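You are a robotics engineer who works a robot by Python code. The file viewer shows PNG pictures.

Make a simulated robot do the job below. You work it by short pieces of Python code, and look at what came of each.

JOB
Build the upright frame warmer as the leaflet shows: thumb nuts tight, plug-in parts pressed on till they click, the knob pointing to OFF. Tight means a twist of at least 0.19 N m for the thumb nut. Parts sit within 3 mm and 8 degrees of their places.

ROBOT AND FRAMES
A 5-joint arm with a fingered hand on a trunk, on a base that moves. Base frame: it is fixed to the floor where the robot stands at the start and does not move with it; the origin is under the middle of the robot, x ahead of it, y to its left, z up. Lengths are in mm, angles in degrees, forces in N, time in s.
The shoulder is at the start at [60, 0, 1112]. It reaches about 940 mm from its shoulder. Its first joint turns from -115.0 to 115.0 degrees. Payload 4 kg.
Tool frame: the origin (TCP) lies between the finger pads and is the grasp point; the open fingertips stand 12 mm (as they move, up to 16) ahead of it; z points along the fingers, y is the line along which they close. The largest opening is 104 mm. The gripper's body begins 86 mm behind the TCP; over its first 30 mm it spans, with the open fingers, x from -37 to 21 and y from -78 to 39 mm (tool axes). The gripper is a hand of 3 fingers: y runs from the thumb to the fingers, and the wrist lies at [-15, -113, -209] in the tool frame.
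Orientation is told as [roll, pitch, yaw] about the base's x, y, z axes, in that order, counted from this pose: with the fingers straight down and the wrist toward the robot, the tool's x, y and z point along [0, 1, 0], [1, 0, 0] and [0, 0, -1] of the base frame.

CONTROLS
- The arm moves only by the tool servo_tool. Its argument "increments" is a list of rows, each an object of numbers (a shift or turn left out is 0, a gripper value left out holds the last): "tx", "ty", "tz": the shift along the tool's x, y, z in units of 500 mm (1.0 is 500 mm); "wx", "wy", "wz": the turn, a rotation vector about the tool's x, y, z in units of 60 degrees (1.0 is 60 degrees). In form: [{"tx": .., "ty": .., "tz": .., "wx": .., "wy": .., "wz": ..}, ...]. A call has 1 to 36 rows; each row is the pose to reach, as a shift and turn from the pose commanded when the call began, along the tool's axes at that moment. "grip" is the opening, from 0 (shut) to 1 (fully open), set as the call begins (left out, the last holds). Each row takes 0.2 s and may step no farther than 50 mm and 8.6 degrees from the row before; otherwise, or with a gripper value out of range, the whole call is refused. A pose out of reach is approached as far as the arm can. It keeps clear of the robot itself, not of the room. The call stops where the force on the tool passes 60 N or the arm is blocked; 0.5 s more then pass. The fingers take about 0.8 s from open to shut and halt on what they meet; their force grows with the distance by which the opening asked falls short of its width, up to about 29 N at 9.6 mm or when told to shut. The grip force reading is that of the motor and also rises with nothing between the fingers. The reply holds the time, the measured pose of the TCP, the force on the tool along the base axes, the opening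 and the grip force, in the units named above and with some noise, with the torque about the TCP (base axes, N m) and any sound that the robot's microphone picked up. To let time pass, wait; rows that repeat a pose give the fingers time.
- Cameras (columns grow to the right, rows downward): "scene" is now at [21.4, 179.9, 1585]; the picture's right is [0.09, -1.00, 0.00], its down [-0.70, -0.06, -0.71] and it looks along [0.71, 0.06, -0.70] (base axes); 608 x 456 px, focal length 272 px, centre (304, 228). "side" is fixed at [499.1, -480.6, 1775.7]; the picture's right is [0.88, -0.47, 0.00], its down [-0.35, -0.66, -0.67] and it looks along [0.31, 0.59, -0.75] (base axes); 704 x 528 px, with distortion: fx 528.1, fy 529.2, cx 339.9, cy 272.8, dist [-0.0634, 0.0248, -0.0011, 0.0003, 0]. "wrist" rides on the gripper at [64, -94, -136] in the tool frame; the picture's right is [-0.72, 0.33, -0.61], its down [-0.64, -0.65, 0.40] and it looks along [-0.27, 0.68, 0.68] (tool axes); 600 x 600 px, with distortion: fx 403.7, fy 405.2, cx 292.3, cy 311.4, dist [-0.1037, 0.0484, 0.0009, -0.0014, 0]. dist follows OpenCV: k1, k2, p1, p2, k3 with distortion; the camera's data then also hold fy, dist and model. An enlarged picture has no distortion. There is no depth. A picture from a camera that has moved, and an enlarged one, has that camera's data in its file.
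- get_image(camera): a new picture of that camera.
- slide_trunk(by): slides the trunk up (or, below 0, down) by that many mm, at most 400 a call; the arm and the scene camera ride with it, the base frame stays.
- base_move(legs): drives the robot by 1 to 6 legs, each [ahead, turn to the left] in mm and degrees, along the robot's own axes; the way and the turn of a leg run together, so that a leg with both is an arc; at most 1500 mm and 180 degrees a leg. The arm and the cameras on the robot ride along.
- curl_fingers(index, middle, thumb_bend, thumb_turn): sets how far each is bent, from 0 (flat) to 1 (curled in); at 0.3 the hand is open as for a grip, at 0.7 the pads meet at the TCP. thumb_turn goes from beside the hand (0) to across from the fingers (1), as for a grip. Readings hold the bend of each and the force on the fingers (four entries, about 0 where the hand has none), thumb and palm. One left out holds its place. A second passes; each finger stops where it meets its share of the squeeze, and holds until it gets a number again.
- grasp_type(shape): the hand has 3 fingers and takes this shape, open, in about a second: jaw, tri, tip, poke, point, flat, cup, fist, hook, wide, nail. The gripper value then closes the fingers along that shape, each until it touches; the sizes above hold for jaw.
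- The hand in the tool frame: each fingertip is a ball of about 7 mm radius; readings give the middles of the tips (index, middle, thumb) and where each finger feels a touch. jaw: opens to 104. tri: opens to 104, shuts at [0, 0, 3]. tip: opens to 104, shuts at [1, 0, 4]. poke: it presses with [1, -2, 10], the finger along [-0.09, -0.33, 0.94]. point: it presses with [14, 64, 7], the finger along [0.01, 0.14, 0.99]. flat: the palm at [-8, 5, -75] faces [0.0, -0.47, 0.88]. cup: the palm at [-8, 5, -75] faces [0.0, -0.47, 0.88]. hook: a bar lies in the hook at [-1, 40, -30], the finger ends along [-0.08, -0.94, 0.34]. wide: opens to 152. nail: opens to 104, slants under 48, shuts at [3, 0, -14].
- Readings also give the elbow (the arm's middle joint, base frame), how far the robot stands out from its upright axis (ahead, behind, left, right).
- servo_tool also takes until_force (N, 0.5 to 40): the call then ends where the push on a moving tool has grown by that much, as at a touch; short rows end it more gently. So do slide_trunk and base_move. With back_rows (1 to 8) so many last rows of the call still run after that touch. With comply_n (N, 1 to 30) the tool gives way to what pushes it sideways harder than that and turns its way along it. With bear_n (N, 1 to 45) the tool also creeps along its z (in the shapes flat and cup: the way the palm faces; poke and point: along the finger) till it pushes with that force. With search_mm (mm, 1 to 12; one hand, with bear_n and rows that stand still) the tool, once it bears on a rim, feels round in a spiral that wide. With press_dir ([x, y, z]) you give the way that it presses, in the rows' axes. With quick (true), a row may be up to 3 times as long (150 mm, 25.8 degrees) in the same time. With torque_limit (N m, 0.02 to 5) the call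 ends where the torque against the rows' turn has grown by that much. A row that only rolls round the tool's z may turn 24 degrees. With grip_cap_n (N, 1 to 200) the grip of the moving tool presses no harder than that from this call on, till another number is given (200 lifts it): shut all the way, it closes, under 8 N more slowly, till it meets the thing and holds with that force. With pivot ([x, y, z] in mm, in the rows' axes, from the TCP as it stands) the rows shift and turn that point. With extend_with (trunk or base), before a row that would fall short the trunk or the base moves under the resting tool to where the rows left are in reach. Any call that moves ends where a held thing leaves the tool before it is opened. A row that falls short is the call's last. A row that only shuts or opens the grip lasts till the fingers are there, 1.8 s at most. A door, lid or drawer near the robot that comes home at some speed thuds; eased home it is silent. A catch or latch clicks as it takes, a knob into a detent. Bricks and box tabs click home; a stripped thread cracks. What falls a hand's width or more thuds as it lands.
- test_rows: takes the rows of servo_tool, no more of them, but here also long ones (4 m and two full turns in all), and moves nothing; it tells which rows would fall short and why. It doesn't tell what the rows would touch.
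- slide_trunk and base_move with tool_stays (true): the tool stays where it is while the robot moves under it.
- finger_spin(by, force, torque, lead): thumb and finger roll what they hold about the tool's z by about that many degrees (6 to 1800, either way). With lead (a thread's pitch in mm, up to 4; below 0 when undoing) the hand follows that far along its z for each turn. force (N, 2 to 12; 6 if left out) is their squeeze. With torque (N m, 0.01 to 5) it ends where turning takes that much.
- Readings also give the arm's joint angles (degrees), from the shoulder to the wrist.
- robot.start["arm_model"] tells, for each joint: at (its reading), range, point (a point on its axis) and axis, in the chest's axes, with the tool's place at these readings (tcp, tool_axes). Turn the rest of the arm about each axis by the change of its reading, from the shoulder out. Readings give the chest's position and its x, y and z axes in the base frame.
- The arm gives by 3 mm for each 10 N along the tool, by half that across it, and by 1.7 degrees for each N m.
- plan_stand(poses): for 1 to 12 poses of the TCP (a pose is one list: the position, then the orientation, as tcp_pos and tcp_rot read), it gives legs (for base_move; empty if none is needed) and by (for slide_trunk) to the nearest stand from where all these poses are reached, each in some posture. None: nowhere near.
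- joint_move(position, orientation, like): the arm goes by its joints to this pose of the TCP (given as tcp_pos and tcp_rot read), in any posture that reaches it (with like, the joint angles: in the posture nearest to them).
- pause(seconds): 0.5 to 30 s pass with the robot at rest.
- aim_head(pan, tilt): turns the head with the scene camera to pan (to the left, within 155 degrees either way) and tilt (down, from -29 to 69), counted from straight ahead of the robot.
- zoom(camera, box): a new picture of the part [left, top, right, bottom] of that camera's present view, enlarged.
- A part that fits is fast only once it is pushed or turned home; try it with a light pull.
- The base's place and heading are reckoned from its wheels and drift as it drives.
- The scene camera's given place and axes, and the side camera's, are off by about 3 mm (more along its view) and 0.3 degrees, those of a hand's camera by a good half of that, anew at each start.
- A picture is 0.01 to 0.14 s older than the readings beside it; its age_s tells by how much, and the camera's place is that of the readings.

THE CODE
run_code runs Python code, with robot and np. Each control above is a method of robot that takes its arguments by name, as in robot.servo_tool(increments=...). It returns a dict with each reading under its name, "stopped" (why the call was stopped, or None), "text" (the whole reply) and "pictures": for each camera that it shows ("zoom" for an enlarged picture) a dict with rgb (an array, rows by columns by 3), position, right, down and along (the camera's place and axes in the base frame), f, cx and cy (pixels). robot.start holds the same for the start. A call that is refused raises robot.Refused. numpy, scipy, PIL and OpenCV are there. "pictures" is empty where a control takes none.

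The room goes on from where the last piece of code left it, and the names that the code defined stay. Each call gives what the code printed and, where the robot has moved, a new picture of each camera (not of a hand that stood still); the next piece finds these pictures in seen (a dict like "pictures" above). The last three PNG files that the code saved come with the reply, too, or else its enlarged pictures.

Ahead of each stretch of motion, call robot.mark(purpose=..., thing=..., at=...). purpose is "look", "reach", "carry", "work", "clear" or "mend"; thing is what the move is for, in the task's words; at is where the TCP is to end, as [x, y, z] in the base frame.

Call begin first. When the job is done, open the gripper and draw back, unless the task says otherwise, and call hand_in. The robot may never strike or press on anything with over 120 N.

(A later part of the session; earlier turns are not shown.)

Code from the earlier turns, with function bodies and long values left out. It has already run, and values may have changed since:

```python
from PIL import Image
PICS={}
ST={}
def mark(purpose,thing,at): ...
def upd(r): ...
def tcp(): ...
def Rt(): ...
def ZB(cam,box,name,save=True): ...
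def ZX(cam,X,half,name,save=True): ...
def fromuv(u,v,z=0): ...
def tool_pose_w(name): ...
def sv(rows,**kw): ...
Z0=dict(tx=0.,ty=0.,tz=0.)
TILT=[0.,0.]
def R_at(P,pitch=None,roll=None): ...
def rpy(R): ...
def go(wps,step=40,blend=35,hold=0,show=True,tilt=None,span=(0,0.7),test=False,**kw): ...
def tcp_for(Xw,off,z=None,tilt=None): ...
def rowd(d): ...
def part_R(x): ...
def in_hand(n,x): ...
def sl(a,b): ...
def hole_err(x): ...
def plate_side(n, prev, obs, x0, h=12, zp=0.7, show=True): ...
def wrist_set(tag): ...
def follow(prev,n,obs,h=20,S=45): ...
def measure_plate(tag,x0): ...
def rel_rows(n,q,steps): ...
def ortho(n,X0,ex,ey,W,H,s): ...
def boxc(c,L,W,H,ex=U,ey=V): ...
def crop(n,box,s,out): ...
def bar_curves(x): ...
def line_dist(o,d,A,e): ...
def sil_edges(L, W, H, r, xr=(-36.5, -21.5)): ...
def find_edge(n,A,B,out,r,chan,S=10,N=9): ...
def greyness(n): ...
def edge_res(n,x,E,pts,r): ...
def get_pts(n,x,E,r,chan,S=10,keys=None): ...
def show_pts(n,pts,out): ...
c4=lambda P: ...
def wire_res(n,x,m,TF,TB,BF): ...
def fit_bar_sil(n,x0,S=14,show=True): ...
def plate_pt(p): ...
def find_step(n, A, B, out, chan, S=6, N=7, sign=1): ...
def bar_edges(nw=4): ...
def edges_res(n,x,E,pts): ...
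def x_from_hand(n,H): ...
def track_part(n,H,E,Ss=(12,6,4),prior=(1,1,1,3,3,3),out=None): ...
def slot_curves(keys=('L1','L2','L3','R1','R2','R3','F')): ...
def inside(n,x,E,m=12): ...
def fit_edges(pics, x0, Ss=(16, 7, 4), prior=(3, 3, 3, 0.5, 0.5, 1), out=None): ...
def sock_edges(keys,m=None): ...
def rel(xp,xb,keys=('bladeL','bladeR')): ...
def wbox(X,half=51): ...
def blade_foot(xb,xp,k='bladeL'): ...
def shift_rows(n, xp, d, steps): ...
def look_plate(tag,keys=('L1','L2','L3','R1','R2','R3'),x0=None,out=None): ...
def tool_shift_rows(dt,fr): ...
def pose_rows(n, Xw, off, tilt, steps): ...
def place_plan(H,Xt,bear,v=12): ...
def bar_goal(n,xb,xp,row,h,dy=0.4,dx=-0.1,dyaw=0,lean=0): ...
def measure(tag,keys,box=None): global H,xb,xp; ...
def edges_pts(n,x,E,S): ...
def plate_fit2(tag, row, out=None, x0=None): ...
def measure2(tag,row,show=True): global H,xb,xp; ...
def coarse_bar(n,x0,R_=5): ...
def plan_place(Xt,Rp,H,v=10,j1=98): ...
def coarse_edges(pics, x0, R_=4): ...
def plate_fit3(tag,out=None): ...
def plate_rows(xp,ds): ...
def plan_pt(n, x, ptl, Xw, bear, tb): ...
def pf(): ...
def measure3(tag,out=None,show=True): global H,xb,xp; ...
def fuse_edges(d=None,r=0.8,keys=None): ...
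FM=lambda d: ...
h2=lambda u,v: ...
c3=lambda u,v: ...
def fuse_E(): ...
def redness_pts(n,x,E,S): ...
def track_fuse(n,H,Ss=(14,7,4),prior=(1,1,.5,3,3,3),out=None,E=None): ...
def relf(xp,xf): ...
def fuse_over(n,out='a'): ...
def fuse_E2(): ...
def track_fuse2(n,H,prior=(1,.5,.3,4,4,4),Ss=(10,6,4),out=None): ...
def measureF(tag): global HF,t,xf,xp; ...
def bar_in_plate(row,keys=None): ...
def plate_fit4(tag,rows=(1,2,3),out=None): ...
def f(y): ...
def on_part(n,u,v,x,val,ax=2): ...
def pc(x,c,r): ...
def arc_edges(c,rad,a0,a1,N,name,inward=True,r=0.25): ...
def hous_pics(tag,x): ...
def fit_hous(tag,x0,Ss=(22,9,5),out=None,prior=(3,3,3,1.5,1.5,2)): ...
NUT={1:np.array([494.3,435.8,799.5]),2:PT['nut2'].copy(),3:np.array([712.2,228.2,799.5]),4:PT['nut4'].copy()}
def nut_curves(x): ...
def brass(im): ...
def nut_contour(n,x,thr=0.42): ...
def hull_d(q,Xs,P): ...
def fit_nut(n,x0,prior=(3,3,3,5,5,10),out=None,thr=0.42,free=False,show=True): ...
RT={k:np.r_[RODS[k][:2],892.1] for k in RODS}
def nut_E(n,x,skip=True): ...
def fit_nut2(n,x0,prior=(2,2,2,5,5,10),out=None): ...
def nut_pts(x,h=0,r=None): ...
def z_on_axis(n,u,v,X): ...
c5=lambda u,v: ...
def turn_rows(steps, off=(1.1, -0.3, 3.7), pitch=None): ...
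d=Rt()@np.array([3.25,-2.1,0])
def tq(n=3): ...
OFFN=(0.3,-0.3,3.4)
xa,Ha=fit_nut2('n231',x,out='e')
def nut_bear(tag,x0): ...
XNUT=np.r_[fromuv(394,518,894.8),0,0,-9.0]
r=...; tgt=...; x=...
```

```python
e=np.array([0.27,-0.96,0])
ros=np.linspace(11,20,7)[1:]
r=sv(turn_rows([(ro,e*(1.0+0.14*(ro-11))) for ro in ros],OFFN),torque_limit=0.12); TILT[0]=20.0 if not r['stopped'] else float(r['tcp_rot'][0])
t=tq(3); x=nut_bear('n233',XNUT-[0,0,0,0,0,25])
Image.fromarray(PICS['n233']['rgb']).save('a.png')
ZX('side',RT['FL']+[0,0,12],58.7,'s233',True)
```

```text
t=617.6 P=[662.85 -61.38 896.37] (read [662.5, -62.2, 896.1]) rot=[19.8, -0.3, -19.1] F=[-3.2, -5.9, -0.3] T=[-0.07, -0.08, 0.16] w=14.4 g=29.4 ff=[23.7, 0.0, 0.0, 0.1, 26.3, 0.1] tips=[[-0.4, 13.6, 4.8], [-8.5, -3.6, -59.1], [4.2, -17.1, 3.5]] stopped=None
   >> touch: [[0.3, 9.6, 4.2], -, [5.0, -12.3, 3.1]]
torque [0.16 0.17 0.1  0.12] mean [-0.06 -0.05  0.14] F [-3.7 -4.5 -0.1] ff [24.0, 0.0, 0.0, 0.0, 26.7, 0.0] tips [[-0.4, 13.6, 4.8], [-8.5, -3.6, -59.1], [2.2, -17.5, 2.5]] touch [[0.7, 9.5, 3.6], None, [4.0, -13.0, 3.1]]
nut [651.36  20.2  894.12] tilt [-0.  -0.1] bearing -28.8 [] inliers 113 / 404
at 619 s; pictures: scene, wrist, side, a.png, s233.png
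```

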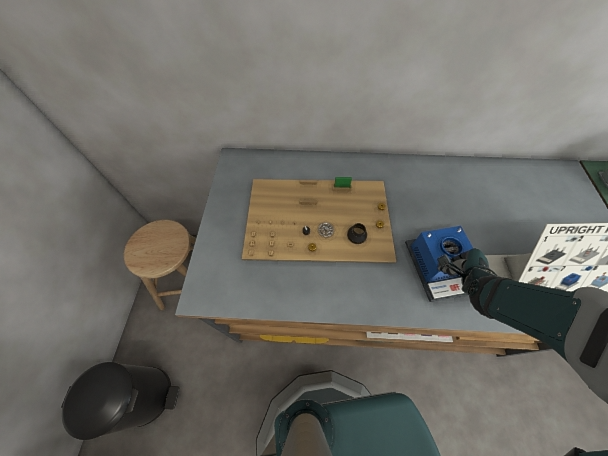

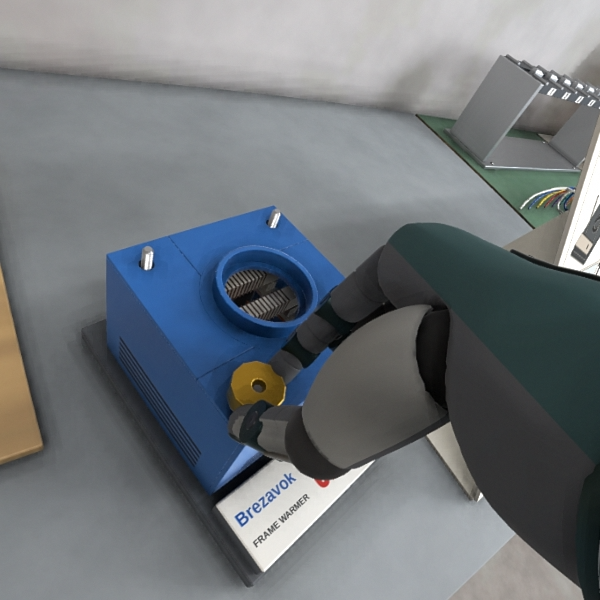

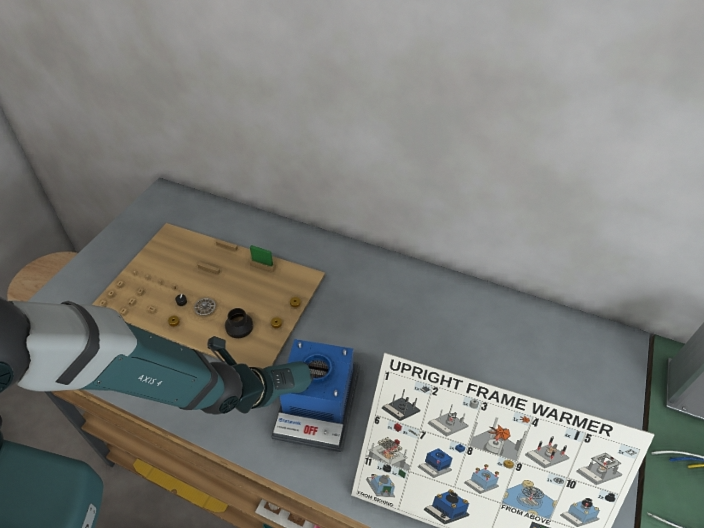

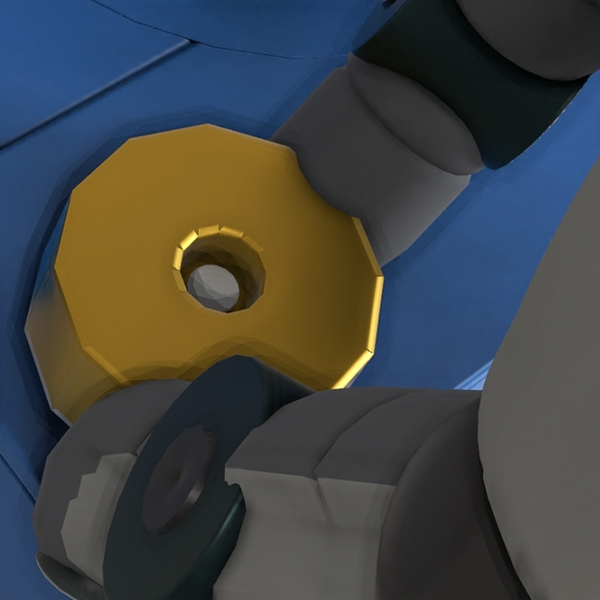

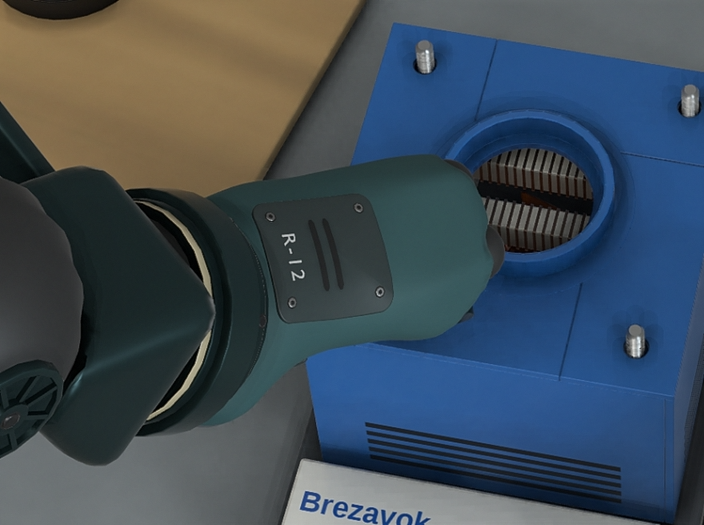

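```python
for n,b in (('n230',-9),('n231',-10),('n232_6',-15),('n232_11',-23),('n233',-29)):
    x=fit_nut(n,np.r_[651,18,894.8,0,0,b],prior=(2,2,.05,.2,.2,5),show=False)
    P,R=tool_pose_w(n); st=PICS[n]['st']; X=x[:3]-[0,0,3]
    print(n,st['tcp_rot'],'nut',x.round(1),'in hand',((X-P)@R).round(2),'tcp cam',PICS[n]['tcp'].round(1),'read',st['tcp_pos'],st['fingertips'][0],st['fingertips'][2])
```

```text
n230 [-5.9, -0.1, 15.5] nut [650.9  16.2 894.8  -0.2  -0.1  -7.8] in hand [ 0.46 -0.61  5.09] tcp cam [664.2 -57.5 896.9] read [665.0, -56.7, 899.0] [0.1, 15.4, 3.8] [-0.5, -17.3, 3.0]
n231 [-0.3, -0.3, 7.1] nut [652.7  16.4 894.8  -0.1  -0.   -9.3] in hand [-0.53 -0.24  5.81] tcp cam [665.6 -57.2 897.6] read [664.0, -57.5, 896.8] [0.9, 15.4, 3.8] [-2.2, -17.1, 3.1]
n232_6 [5.6, -0.3, -1.2] nut [650.3  17.4 894.8  -0.    0.  -14.9] in hand [ 0.24 -0.99  5.91] tcp cam [664.2 -57.4 897.6] read [664.1, -57.5, 897.1] [0.9, 15.4, 3.8] [-1.0, -17.0, 3.8]
n232_11 [10.8, -0.5, -7.8] nut [651.4  19.4 894.8  -0.    0.1 -22.9] in hand [-0.13 -0.39  6.44] tcp cam [664.7 -55.8 898.1] read [664.4, -58.6, 897.4] [0.8, 15.1, 4.0] [0.7, -16.9, 3.5]
n233 [19.8, -0.3, -19.2] nut [650.9  20.3 894.8   0.    0.  -28.8] in hand [ 5.51 -1.27  6.92] tcp cam [662.9 -61.2 896.4] read [662.6, -62.0, 896.1] [-0.4, 13.6, 4.8] [2.2, -17.5, 2.5]
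at 619 s; pictures: none, as the robot has not moved
```

```python
OFFN=(0.3,-0.3,3.8)
Xp=np.array([665.0,-55.8,897.9])+R_at(np.array([665.0,-55.8,897.9]),0,-10.6)@np.array(OFFN)
d=Xp-(tcp()+R_at(tcp())@np.array(OFFN)); print(d)
r=sv(turn_rows([(20,[0,0,0])]*2+[(ro,d*min(1,(20-ro)/15)) for ro in np.linspace(20,-10.6,9)[1:]]+[(-10.6,d)],OFFN),grip=0.31); TILT[0]=-10.6
x=nut_bear('n234',np.r_[651,17.5,894.8,0,0,-29]); P,R=tool_pose_w('n234'); print('in hand',((x[:3]-[0,0,3]-P)@R).round(2),'yaw',rpy(R))
Image.fromarray(PICS['n234']['rgb']).save('a.png')
```

```text
[1.75 3.35 1.14]
t=623.3 P=[665.99 -56.35 898.16] (read [666.7, -55.9, 899.3]) rot=[-10.7, -0.1, 22.1] F=[-0.1, 0.1, -0.9] T=[-0.04, 0.01, 0.01] w=33.4 g=0.0 ff=[0.1, 0.1, 0.0, 0.0, 0.1, 0.0] tips=[[0.2, 23.9, 3.6], [-8.7, -4.2, -47.3], [0.1, -25.1, 3.3]] stopped=None
nut [652.12  17.09 893.44] tilt [-0.4 -0.1] bearing -28.3 [] inliers 159 / 399
in hand [ 1.16 -1.19  7.64] yaw [-10.71  -0.24  28.69]
at 623 s; pictures: scene, wrist, side, a.png
```

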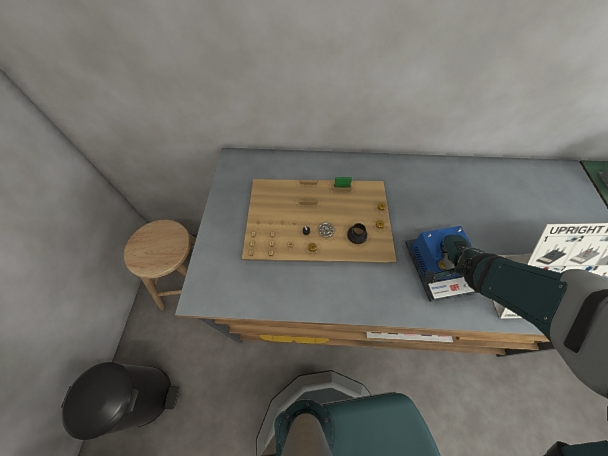

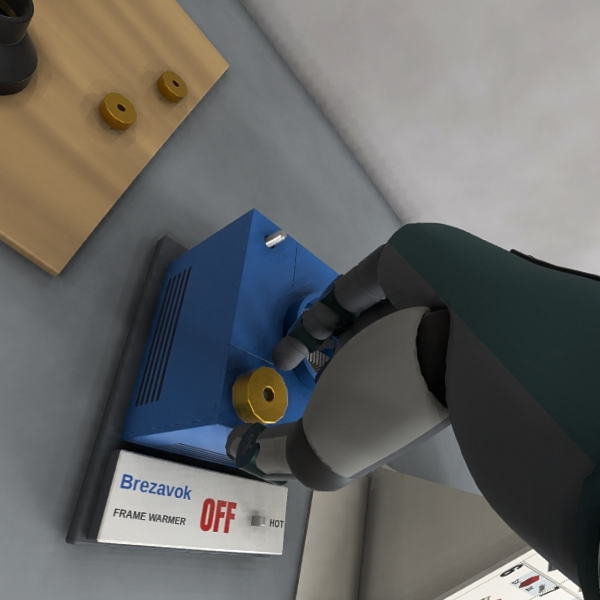

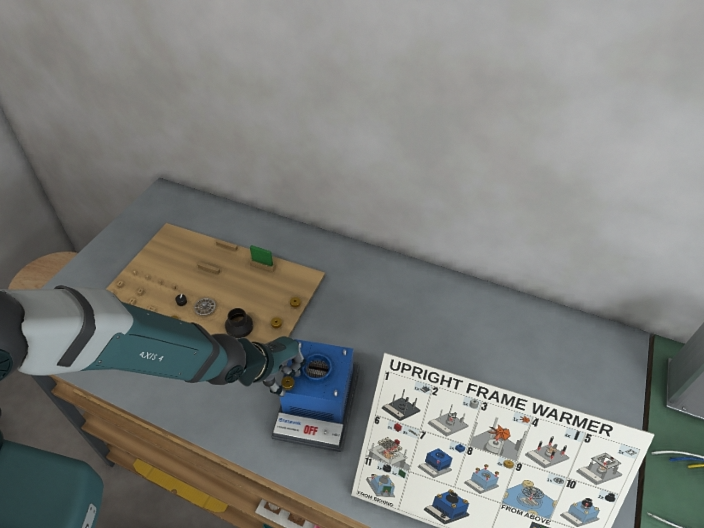

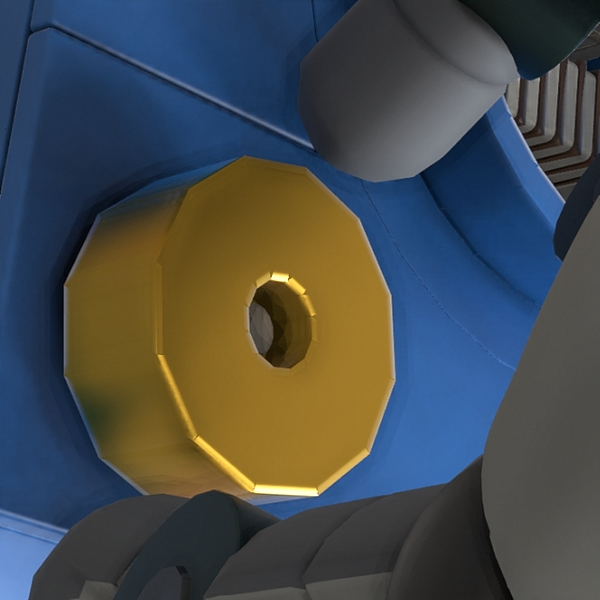

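```python
def see_nut(tag,x0,take=True,pz=0.6,pt=0.3):
    if take: ZB('wrist',[215,340,315,440],tag,False)
    x=fit_nut(tag,x0,prior=(2,2,.1 if pz<1 else 1.5,pt,pt,15),show=False)
    x0=np.array(x0,float); xs=x.copy(); 
    if pz<1: xs[3:5]=0
    x=fit_edges({tag:nut_E(tag,x)},xs,Ss=(6,4),prior=(2,2,pz,pt,pt,5),out='e')
    P,R=tool_pose_w(tag); h=(x[:3]+part_R(x)@[0,0,-3]-P)@R; print('   grip point in hand',h.round(2),'tool yaw',rpy(R)[2].round(1),'yaw - flat',((rpy(R)[2]-x[5]+15)%30-15).round(1)); return x,h
for n,b in (('n227',-2),('n230',-9),('n234',-29)):
    x,h=see_nut(n,np.r_[652,16,898.7 if n=='n227' else 894.8,0,0,b],False)
```

```text
fit uv [396.6  518.24 898.79] [ 0.55 -0.17 -1.84] med res 0.007 n 96
   grip point in hand [ 1.7  -1.16  3.75] tool yaw 13.4 yaw - flat -14.8
fit uv [393.38 517.85 895.22] [ 0.14 -0.09 -8.82] med res 0.018 n 52
   grip point in hand [ 1.21 -1.08  4.57] tool yaw 22.1 yaw - flat 1.0
fit uv [393.14 518.68 895.26] [  0.66   0.09 -27.93] med res 0.01 n 88
   grip point in hand [ 1.85 -2.3   5.64] tool yaw 28.7 yaw - flat -3.4
at 623 s; pictures: en227.png, en230.png, en234.png
```

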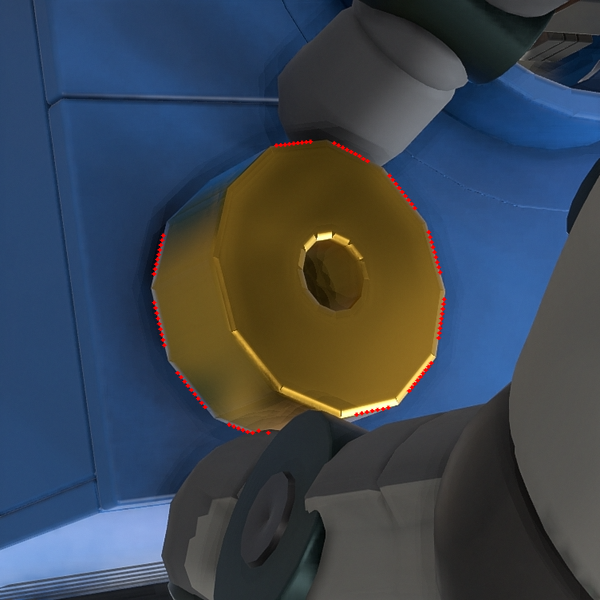

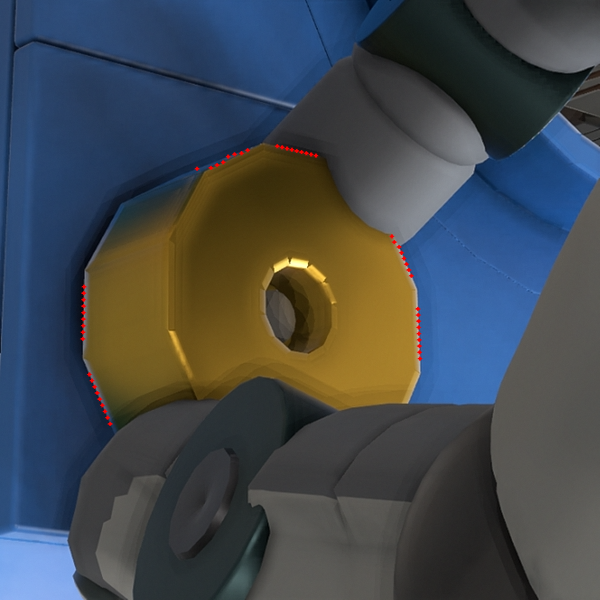

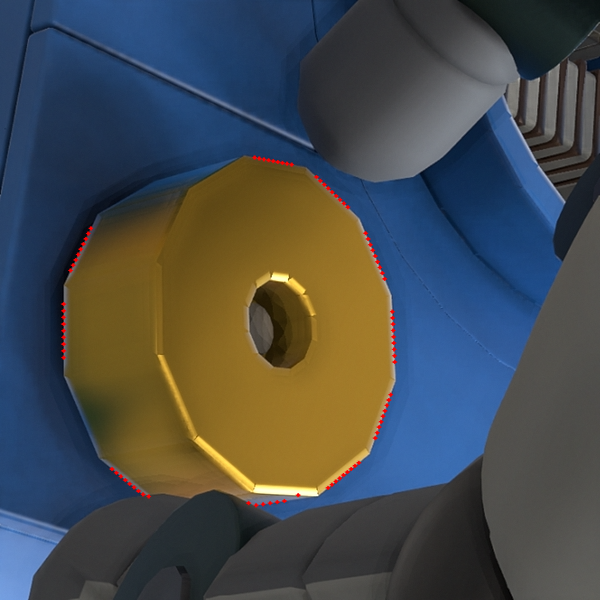

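```python
GP=np.array([1.2,-1.0,4.6])
d=Rt()@(h-GP)
r=sv([rowd(d)]*4,grip=0,grip_cap_n=200)
for tgt in (-1,5):
    r=sv(turn_rows([(ro,[0,0,0]) for ro in np.linspace(TILT[0],tgt,7)[1:]],OFFN),torque_limit=0.25); TILT[0]=float(tgt) if not r['stopped'] else float(r['tcp_rot'][0])
    t=tq(2); x=nut_bear('n235_%d'%tgt,np.r_[651,17.5,894.8,0,0,-30-(tgt+1)])
    if t>0.25 or r['stopped']: break
Image.fromarray(PICS['n235_%d'%tgt]['rgb']).save('a.png')
ZX('side',RT['FL']+[0,0,12],58.7,'s235',True)
```

```text
t=624.6 P=[666.73 -57.07 896.62] (read [665.6, -54.9, 897.9]) rot=[-10.7, -0.3, 21.9] F=[-0.1, 0.4, 0.1] T=[0.0, -0.03, 0.04] w=17.7 g=28.7 ff=[27.6, 0.1, 0.0, 0.0, 26.8, 0.0] tips=[[-0.4, 15.2, 3.6], [-8.7, -3.7, -51.0], [0.3, -16.9, 3.8]] stopped=None
   >> mean force: [0.8, 0.26, 0.38]
   >> touch: [[-0.4, 11.0, 4.1], -, [0.2, -12.5, 2.5]]
t=626.1 P=[666.09 -57.85 897.33] (read [667.0, -57.5, 898.6]) rot=[-1.2, -0.3, 8.6] F=[0.2, -4.1, 0.0] T=[0.03, -0.03, 0.04] w=15.8 g=28.6 ff=[25.1, 0.1, 0.0, 0.1, 26.5, 0.0] tips=[[0.7, 14.1, 3.7], [-7.9, -2.6, -57.4], [-2.0, -17.1, 1.9]] stopped=None
   >> touch: [[1.1, 11.3, 3.3], -, [-1.0, -11.6, 1.3]]
torque [0.04 0.02 0.06] mean [-0.01 -0.03  0.04] F [-0.9 -5.5 -0.2] ff [23.8, 0.0, 0.0, 0.1, 27.5, 0.0] tips [[0.7, 14.1, 3.7], [-7.9, -2.6, -57.4], [-2.0, -17.1, 1.9]] touch [[1.5, 9.8, 3.1], None, [-1.2, -13.0, 2.1]]
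nut [651.28  18.57 893.88] tilt [-0.3  0.3] bearing -27.8 [] inliers 109 / 396
t=628.8 P=[666.02 -57.8  897.39] (read [666.6, -57.9, 898.5]) rot=[4.8, -0.3, 0.1] F=[1.2, -9.0, 1.0] T=[-0.04, -0.04, 0.12] w=15.5 g=29.3 ff=[25.5, 0.0, 0.0, 0.0, 27.9, 0.1] tips=[[0.7, 14.1, 3.7], [-7.9, -2.6, -57.4], [-2.9, -16.0, 2.2]] stopped=None
   >> touch: [[1.0, 11.7, 3.4], -, [-1.8, -11.4, 2.2]]
torque [0.12 0.17 0.16] mean [-0.03 -0.03  0.15] F [ 0.8 -8.5  0.1] ff [27.1, 0.0, 0.0, 0.1, 30.5, 0.0] tips [[0.7, 14.1, 3.7], [-7.9, -2.6, -57.4], [-2.9, -16.0, 2.2]] touch [[0.5, 12.0, 3.6], None, [-0.8, -12.0, 1.7]]
nut [651.46  19.15 893.99] tilt [-0.2  0.3] bearing -28.2 [] inliers 109 / 395
at 630 s; pictures: scene, wrist, side, a.png, s235.png
```

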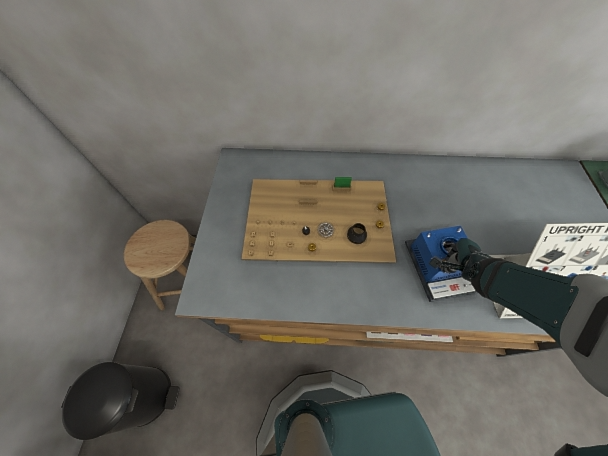

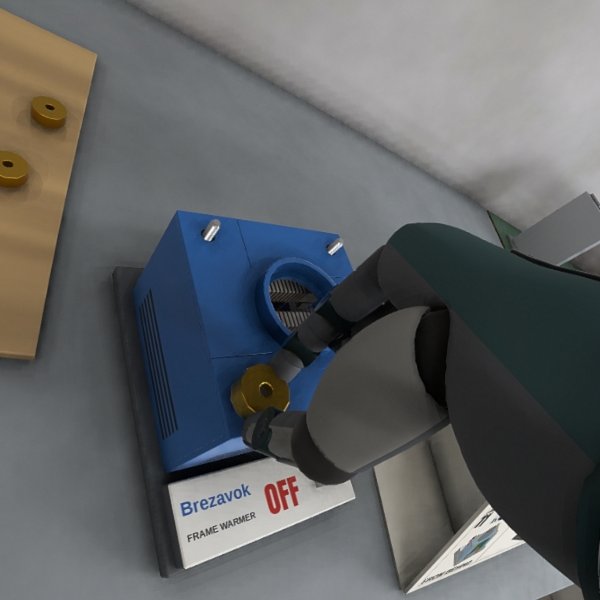

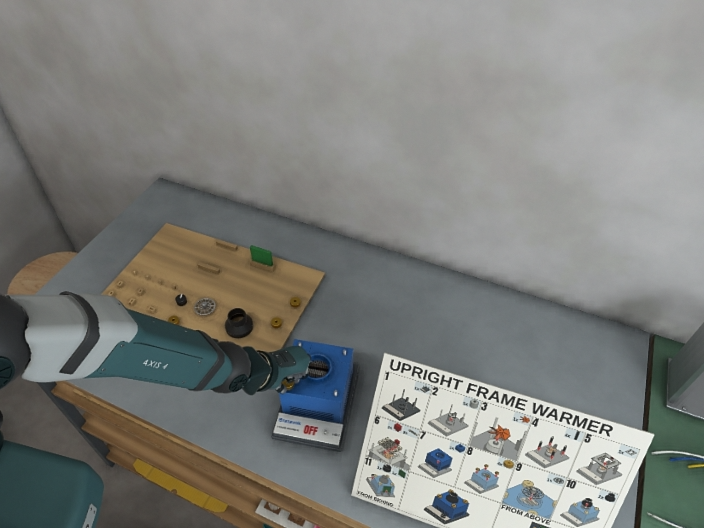

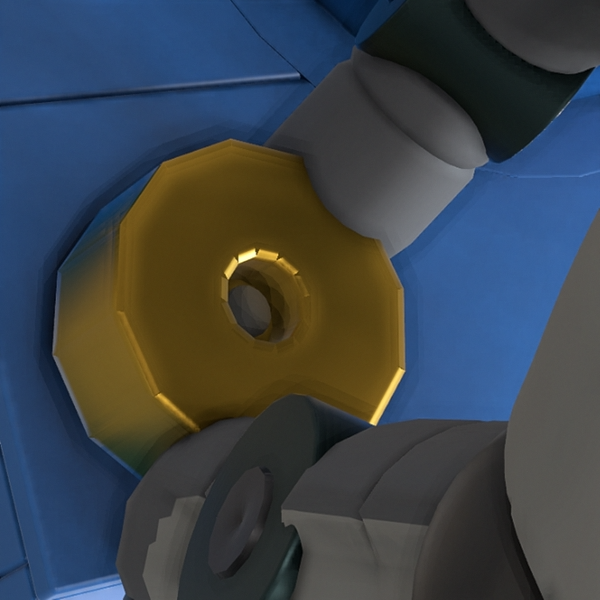

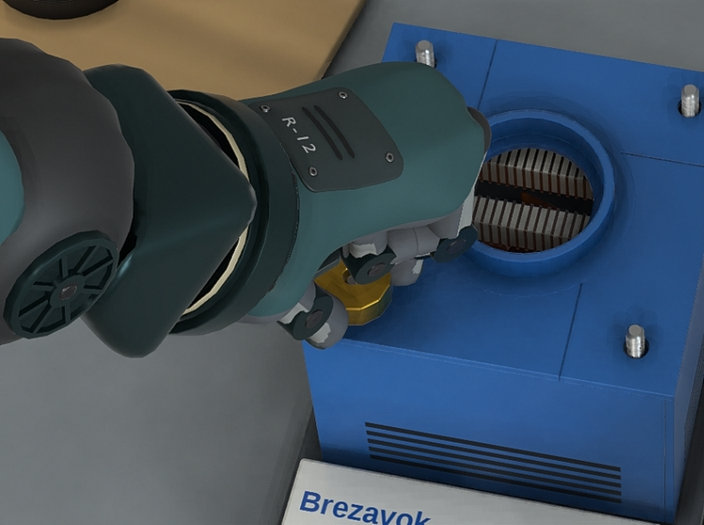

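```python
x,h=see_nut('n235_5',np.r_[651,18.5,895,0,0,-28.2],False)
d=Rt()@(h-[0.7,-1.0,4.6]); d[2]=0; d+=np.array([0.1,-1.2,0])*0   
print(d)
# the side force of 8.5 N bends the arm by about 1.3 mm; that goes when the pinch opens
d=d-np.array([0,1.3,0])
r=sv(turn_rows([(5,[0,0,0])]*2+[(ro,d*min(1,(5-ro)/10)) for ro in np.linspace(5,-16.5,7)[1:]]+[(-16.5,d)],OFFN),grip=0.30); TILT[0]=-16.5
x,h=see_nut('n236',np.r_[651,17.5,895,0,0,-28.2])
```

```text
fit uv [391.72 519.99 895.42] [ -0.02   0.23 -28.4 ] med res 0.01 n 43
   grip point in hand [ 3.1  -1.82  5.15] tool yaw 6.9 yaw - flat 5.3
[-0.83  2.44  0.  ]
t=632.9 P=[664.46 -54.09 897.41] (read [665.3, -53.6, 896.9]) rot=[-16.7, 0.0, 29.8] F=[-0.2, -0.2, 0.3] T=[-0.02, 0.02, -0.02] w=32.3 g=0.2 ff=[0.0, 0.0, 0.1, 0.0, 0.0, 0.0] tips=[[0.2, 23.8, 4.2], [-8.1, -4.7, -47.5], [0.6, -24.0, 2.5]] stopped=None
fit uv [392.63 519.89 896.12] [  0.6    0.06 -28.25] med res 0.007 n 99
   grip point in hand [ 0.2  -0.77  4.43] tool yaw 36.6 yaw - flat 4.9
at 633 s; pictures: scene, wrist, side, en235_5.png, en236.png
```

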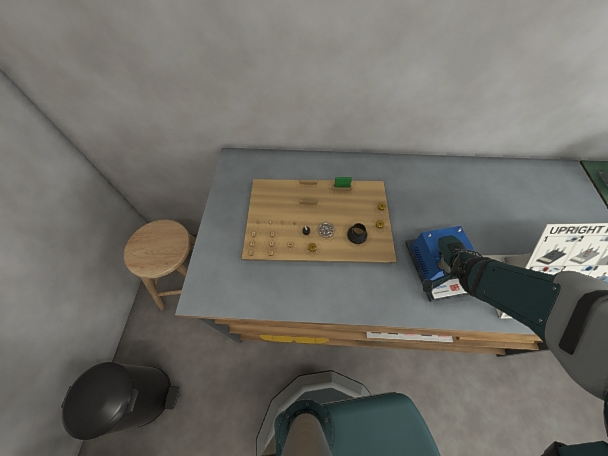

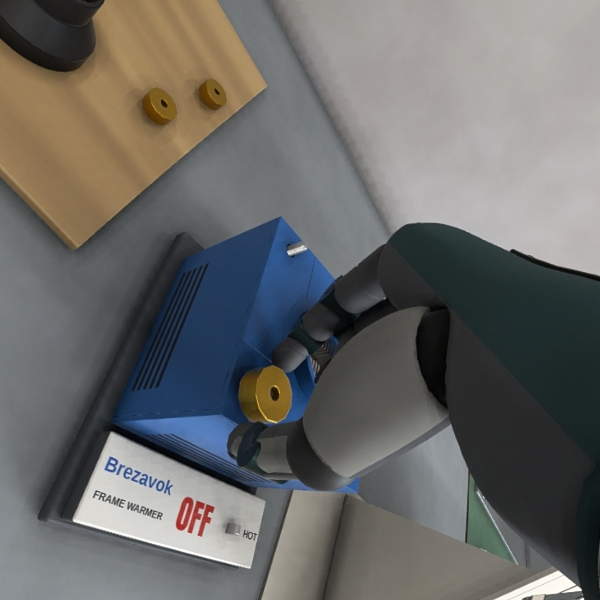

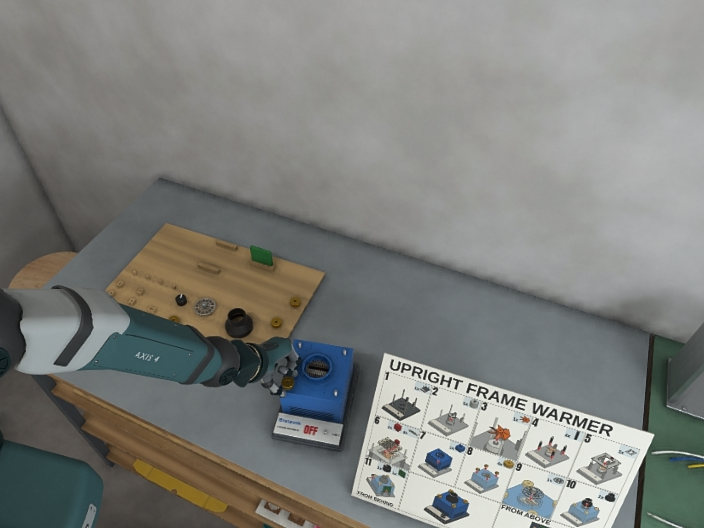

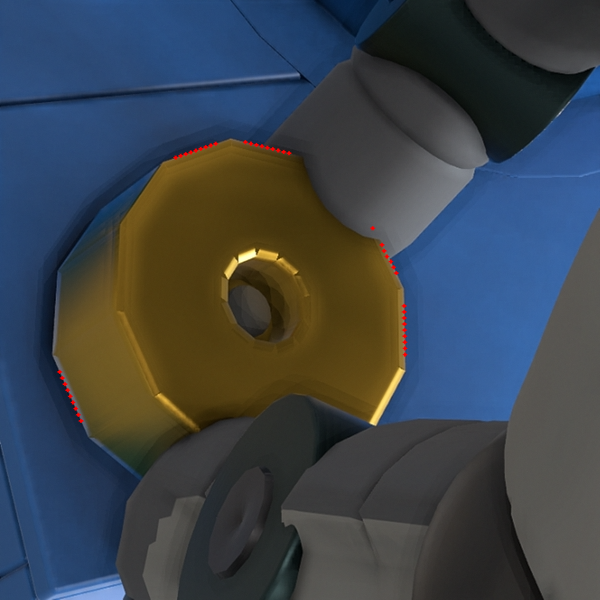

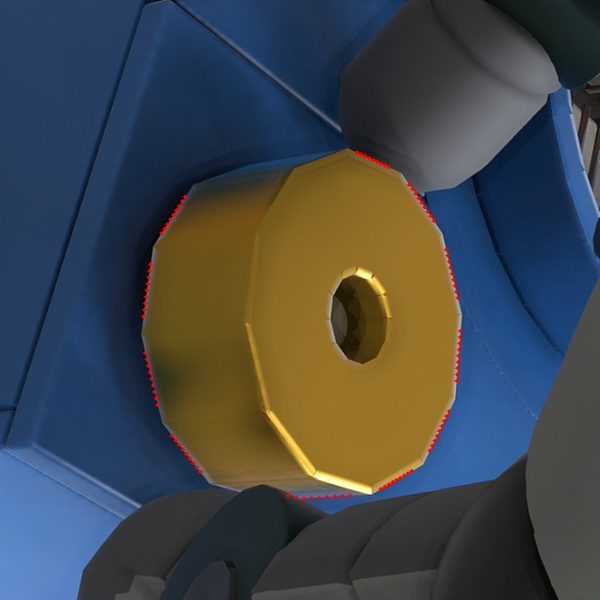

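```python
def tighten(tgts,X0,tag,goal=0.245,shift=0.0):
    x=np.array(X0,float)
    for tgt in tgts:
        n_=max(3,int(round((tgt-TILT[0])/1.3))); ros=np.linspace(TILT[0],tgt,n_+1)[1:]; ex=Rt()[:,0]*[1,1,0]
        r=upd(robot.servo_tool(increments=turn_rows([(ro,ex*shift*(ro-TILT[0])) for ro in ros],OFFN))); TILT[0]=float(tgt)
        T=[r['ft_torque'][2]]; r=upd(robot.pause(seconds=0.5)); T.append(r['ft_torque'][2]); F=np.array(r['mean force'])@Rt()
        n=f'{tag}_{tgt}'; ZB('wrist',[215,340,315,440],n,False); x=fit_nut(n,x,prior=(2,2,.05,.2,.2,8),show=False); x[2]=X0[2]
        P,R=tool_pose_w(n); h=(x[:3]-[0,0,3]-P)@R
        print(f"roll {tgt}: Tz {T} F(tool) {F.round(1)} nut {x[5]:.1f} yaw-flat {(rpy(R)[2]-x[5]+15)%30-15:.1f} in hand {h.round(1)} tips {r['fingertips'][0]} {r['fingertips'][2]} ff {r['finger forces'][0]} {r['finger forces'][4]}", [l for l in r['text'].split('\n') if 'heard' in l])
        if np.mean(T)>=goal or abs(F[0])>7: break
    Image.fromarray(PICS[n]['rgb']).save('a.png'); return x
r=sv([Z0]*3,grip=0,grip_cap_n=200)
x=tighten([-10,-6,-2,2],np.r_[651.5,17.8,895,0,0,-28.2],'n237')
```

```text
t=634.5 P=[664.53 -54.42 897.31] (read [665.3, -53.9, 896.8]) rot=[-16.6, -0.2, 29.6] F=[0.9, -0.8, -0.2] T=[0.03, 0.03, 0.01] w=16.1 g=28.6 ff=[29.2, 0.0, 0.0, 0.1, 29.1, 0.1] tips=[[0.6, 14.7, 4.1], [-7.7, -3.6, -56.4], [1.3, -17.2, 2.4]] stopped=None
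   >> mean force: [0.08, -0.07, -0.1]
   >> touch: [[0.5, 11.8, 3.9], -, [0.7, -11.5, 3.0]]
roll -10: Tz [0.04, 0.03] F(tool) [-0.7 -1.   0.3] nut -28.9 yaw-flat -2.9 in hand [-1.7 -0.2  6.1] tips [1.3, 14.6, 3.4] [-1.9, -17.4, 2.8] ff 27.9 29.1 []
roll -6: Tz [0.18, 0.13] F(tool) [-1.1  1.1 -0.2] nut -29.0 yaw-flat -8.2 in hand [-1.1 -0.4  5.1] tips [1.3, 14.6, 3.4] [-1.9, -17.4, 2.8] ff 29.8 28.8 []
roll -2: Tz [0.28, 0.34] F(tool) [-0.6  2.8 -0.4] nut -29.9 yaw-flat -12.9 in hand [-1.4 -0.6  5.5] tips [-0.1, 15.7, 3.6] [-2.7, -16.7, 3.1] ff 31.5 29.0 []
at 640 s; pictures: scene, wrist, side, a.png
```

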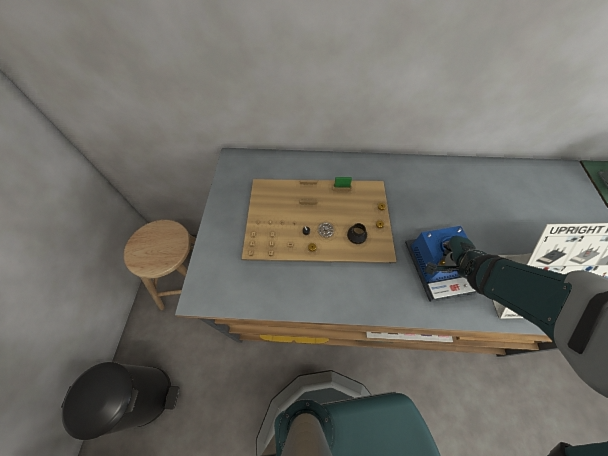

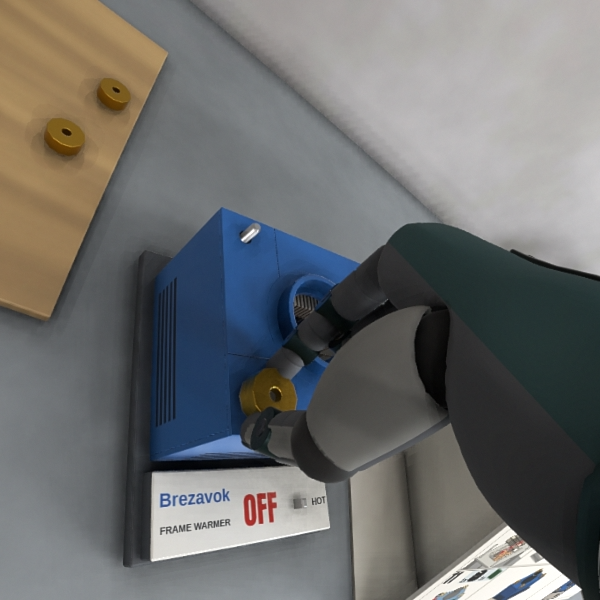

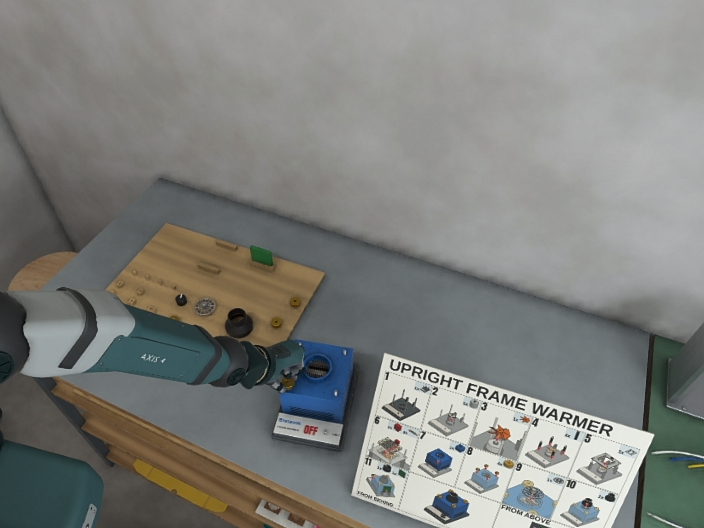

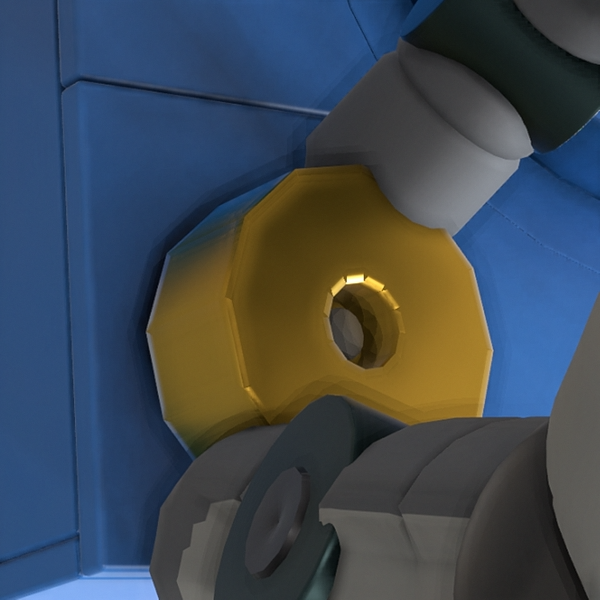

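```python
t=tq(2)
def leave_and_hover(Xn,what='thumb nut',zh=826,zt=935,grip=0.36):
    P0=tcp(); mark('clear',what,P0+[0,0,30])
    r=sv([Z0],grip=grip)
    P=tcp_for(Xn,[1.0,-0.6,0],z=zh,tilt=[0,0]); mark('reach',what,[P[0],P[1],801.6])
    M1=P0+(P-P0)*0.15; M1[2]=zt; M2=P0+(P-P0)*0.75; M2[2]=zt-25
    return go([P0+[0,0,26],M1,M2,P+[0,0,35],P],step=38,blend=35,tilt=[0,0],span=(0.08,0.6),hold=1)
if t>0.22:
    NUT[2]=np.array([505.6,347.2,799.5])
    leave_and_hover(NUT[2])
    ZB('wrist',wbox(NUT[2]),'n238',False); x,h=see_nut('n238',np.r_[NUT[2],0,0,23.6],False)
```

```text
torque [0.34 0.34 0.33] mean [-0.01 -0.04  0.34] F [ 3.  -0.5 -0.2] ff [31.3, 0.0, 0.0, 0.0, 29.3, 0.0] tips [[-0.1, 15.7, 3.6], [-7.7, -2.7, -57.6], [-1.8, -16.8, 3.6]] touch [[-1.0, 12.2, 4.4], None, [-1.6, -12.3, 3.6]]
t=643.1 P=[664.99 -54.76 895.81] (read [665.3, -55.7, 897.1]) rot=[-2.0, -0.4, 10.2] F=[0.0, -0.3, -0.1] T=[-0.02, -0.03, 0.04] w=37.6 g=0.1 ff=[0.0, 0.1, 0.0, 0.0, 0.0, 0.1] tips=[[0.4, 26.1, 4.0], [-9.5, -4.3, -47.5], [-0.4, -26.8, 3.0]] stopped=None
   >> mean force: [0.43, 0.55, -0.13]
t=646.2 P=[559.64 287.82 827.09] (read [560.0, 287.5, 828.3]) rot=[0.1, 0.3, 42.9] F=[0.2, 0.1, 0.0] T=[-0.02, 0.0, 0.02] w=37.5 g=0.0 ff=[0.0, 0.1, 0.0, 0.1, 0.1, 0.0] tips=[[0.4, 26.1, 4.0], [-9.5, -4.3, -47.5], [-0.4, -26.8, 3.0]] stopped=None
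   err [0.75 0.31 1.09]
fit uv [ 45.77 610.82 799.06] [-1.57 -0.3  23.32] med res 0.028 n 96
   grip point in hand [ 0.82 -2.25 31.04] tool yaw 49.6 yaw - flat -3.7
at 646 s; pictures: scene, wrist, side, en238.png
```

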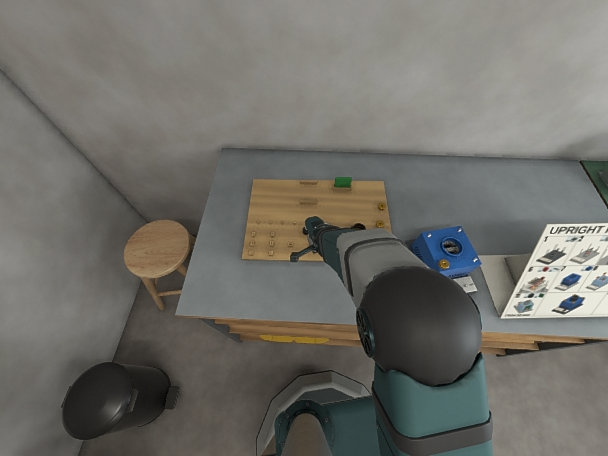

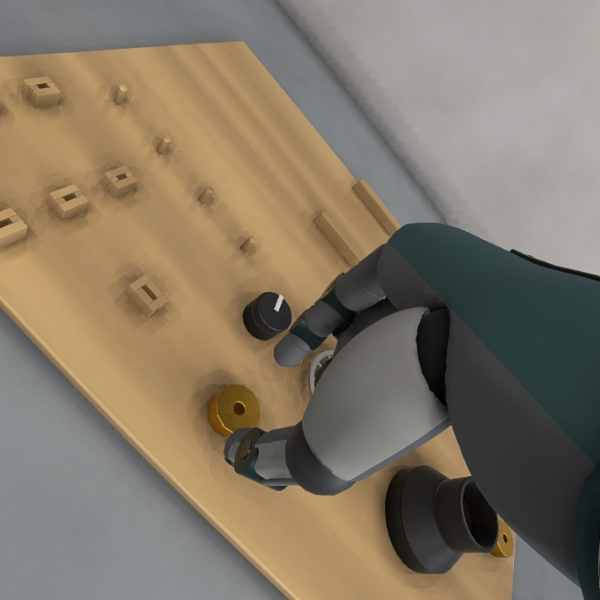

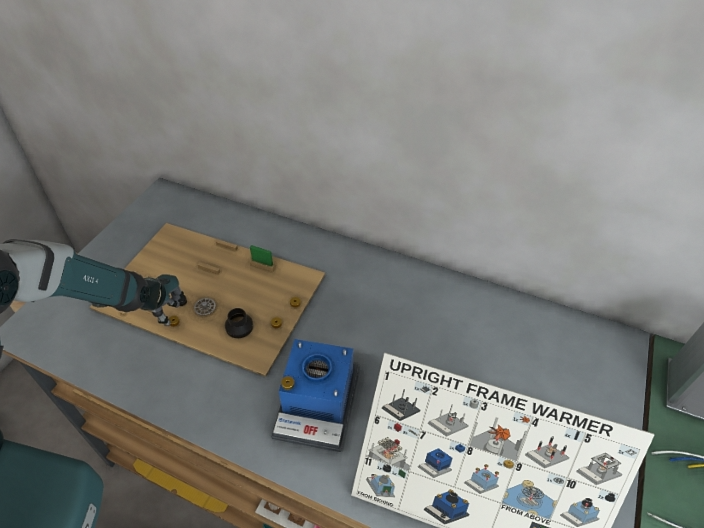

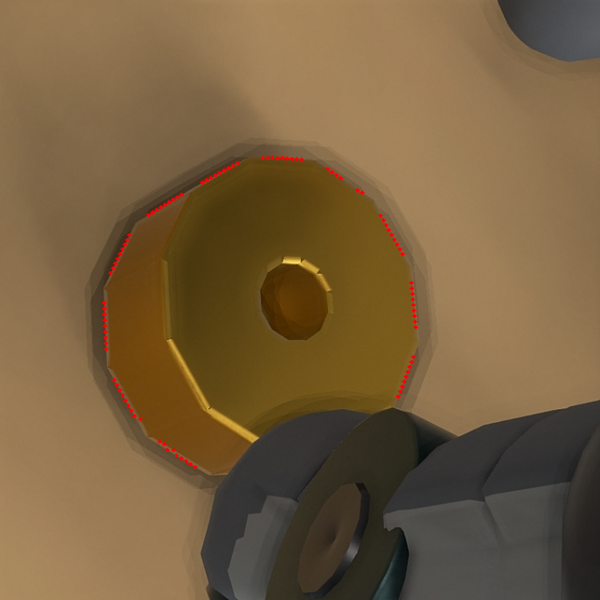

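```python
def pick_nut(x,h,tag):
    dt=h-[1.0,-0.8,5.0]; print(dt)
    r=sv(tool_shift_rows(dt,[0.3,0.65,0.9,1.0]))
    r=sv([Z0]*5,grip=0,grip_cap_n=8)
    x2,h2_=see_nut(tag,x,pz=1.5,pt=3); return x2,in_hand(tag,x2)
x2,HN=pick_nut(x,h,'n239')
# the rods' new places, from the side camera
ZX('side',np.array([717.84,22.6,890]),58.7,'s239',True)
```

```text
[-0.18 -1.45 26.04]
t=647.3 P=[558.28 285.48 801.24] (read [556.6, 286.4, 801.7]) rot=[0.2, 0.3, 42.9] F=[0.0, 0.4, 0.0] T=[0.0, 0.0, 0.0] w=37.5 g=0.2 ff=[0.1, 0.0, 0.1, 0.1, 0.0, 0.1] tips=[[0.4, 26.1, 4.0], [-9.5, -4.3, -47.5], [-0.4, -26.8, 3.0]] stopped=None
t=649.5 P=[558.53 285.6  800.98] (read [556.8, 286.5, 801.5]) rot=[0.1, 0.3, 42.9] F=[0.8, 0.1, 0.1] T=[0.0, -0.01, -0.02] w=20.6 g=8.0 ff=[7.2, 0.0, 0.0, 0.0, 7.2, 0.0] tips=[[1.3, 14.7, 3.9], [-8.8, -3.3, -57.1], [-0.2, -18.4, 2.9]] stopped=None
   >> mean force: [-0.14, 0.0, -0.01]
   >> touch: [[-0.1, 10.6, 4.4], -, [1.6, -13.4, 2.9]]
fit uv [ 46.82 608.54 799.96] [-0.79  0.05 22.71] med res 0.031 n 88
   grip point in hand [ 1.13 -2.44  4.03] tool yaw 49.5 yaw - flat -3.2
at 650 s; pictures: scene, wrist, side, en239.png, s239.png
```

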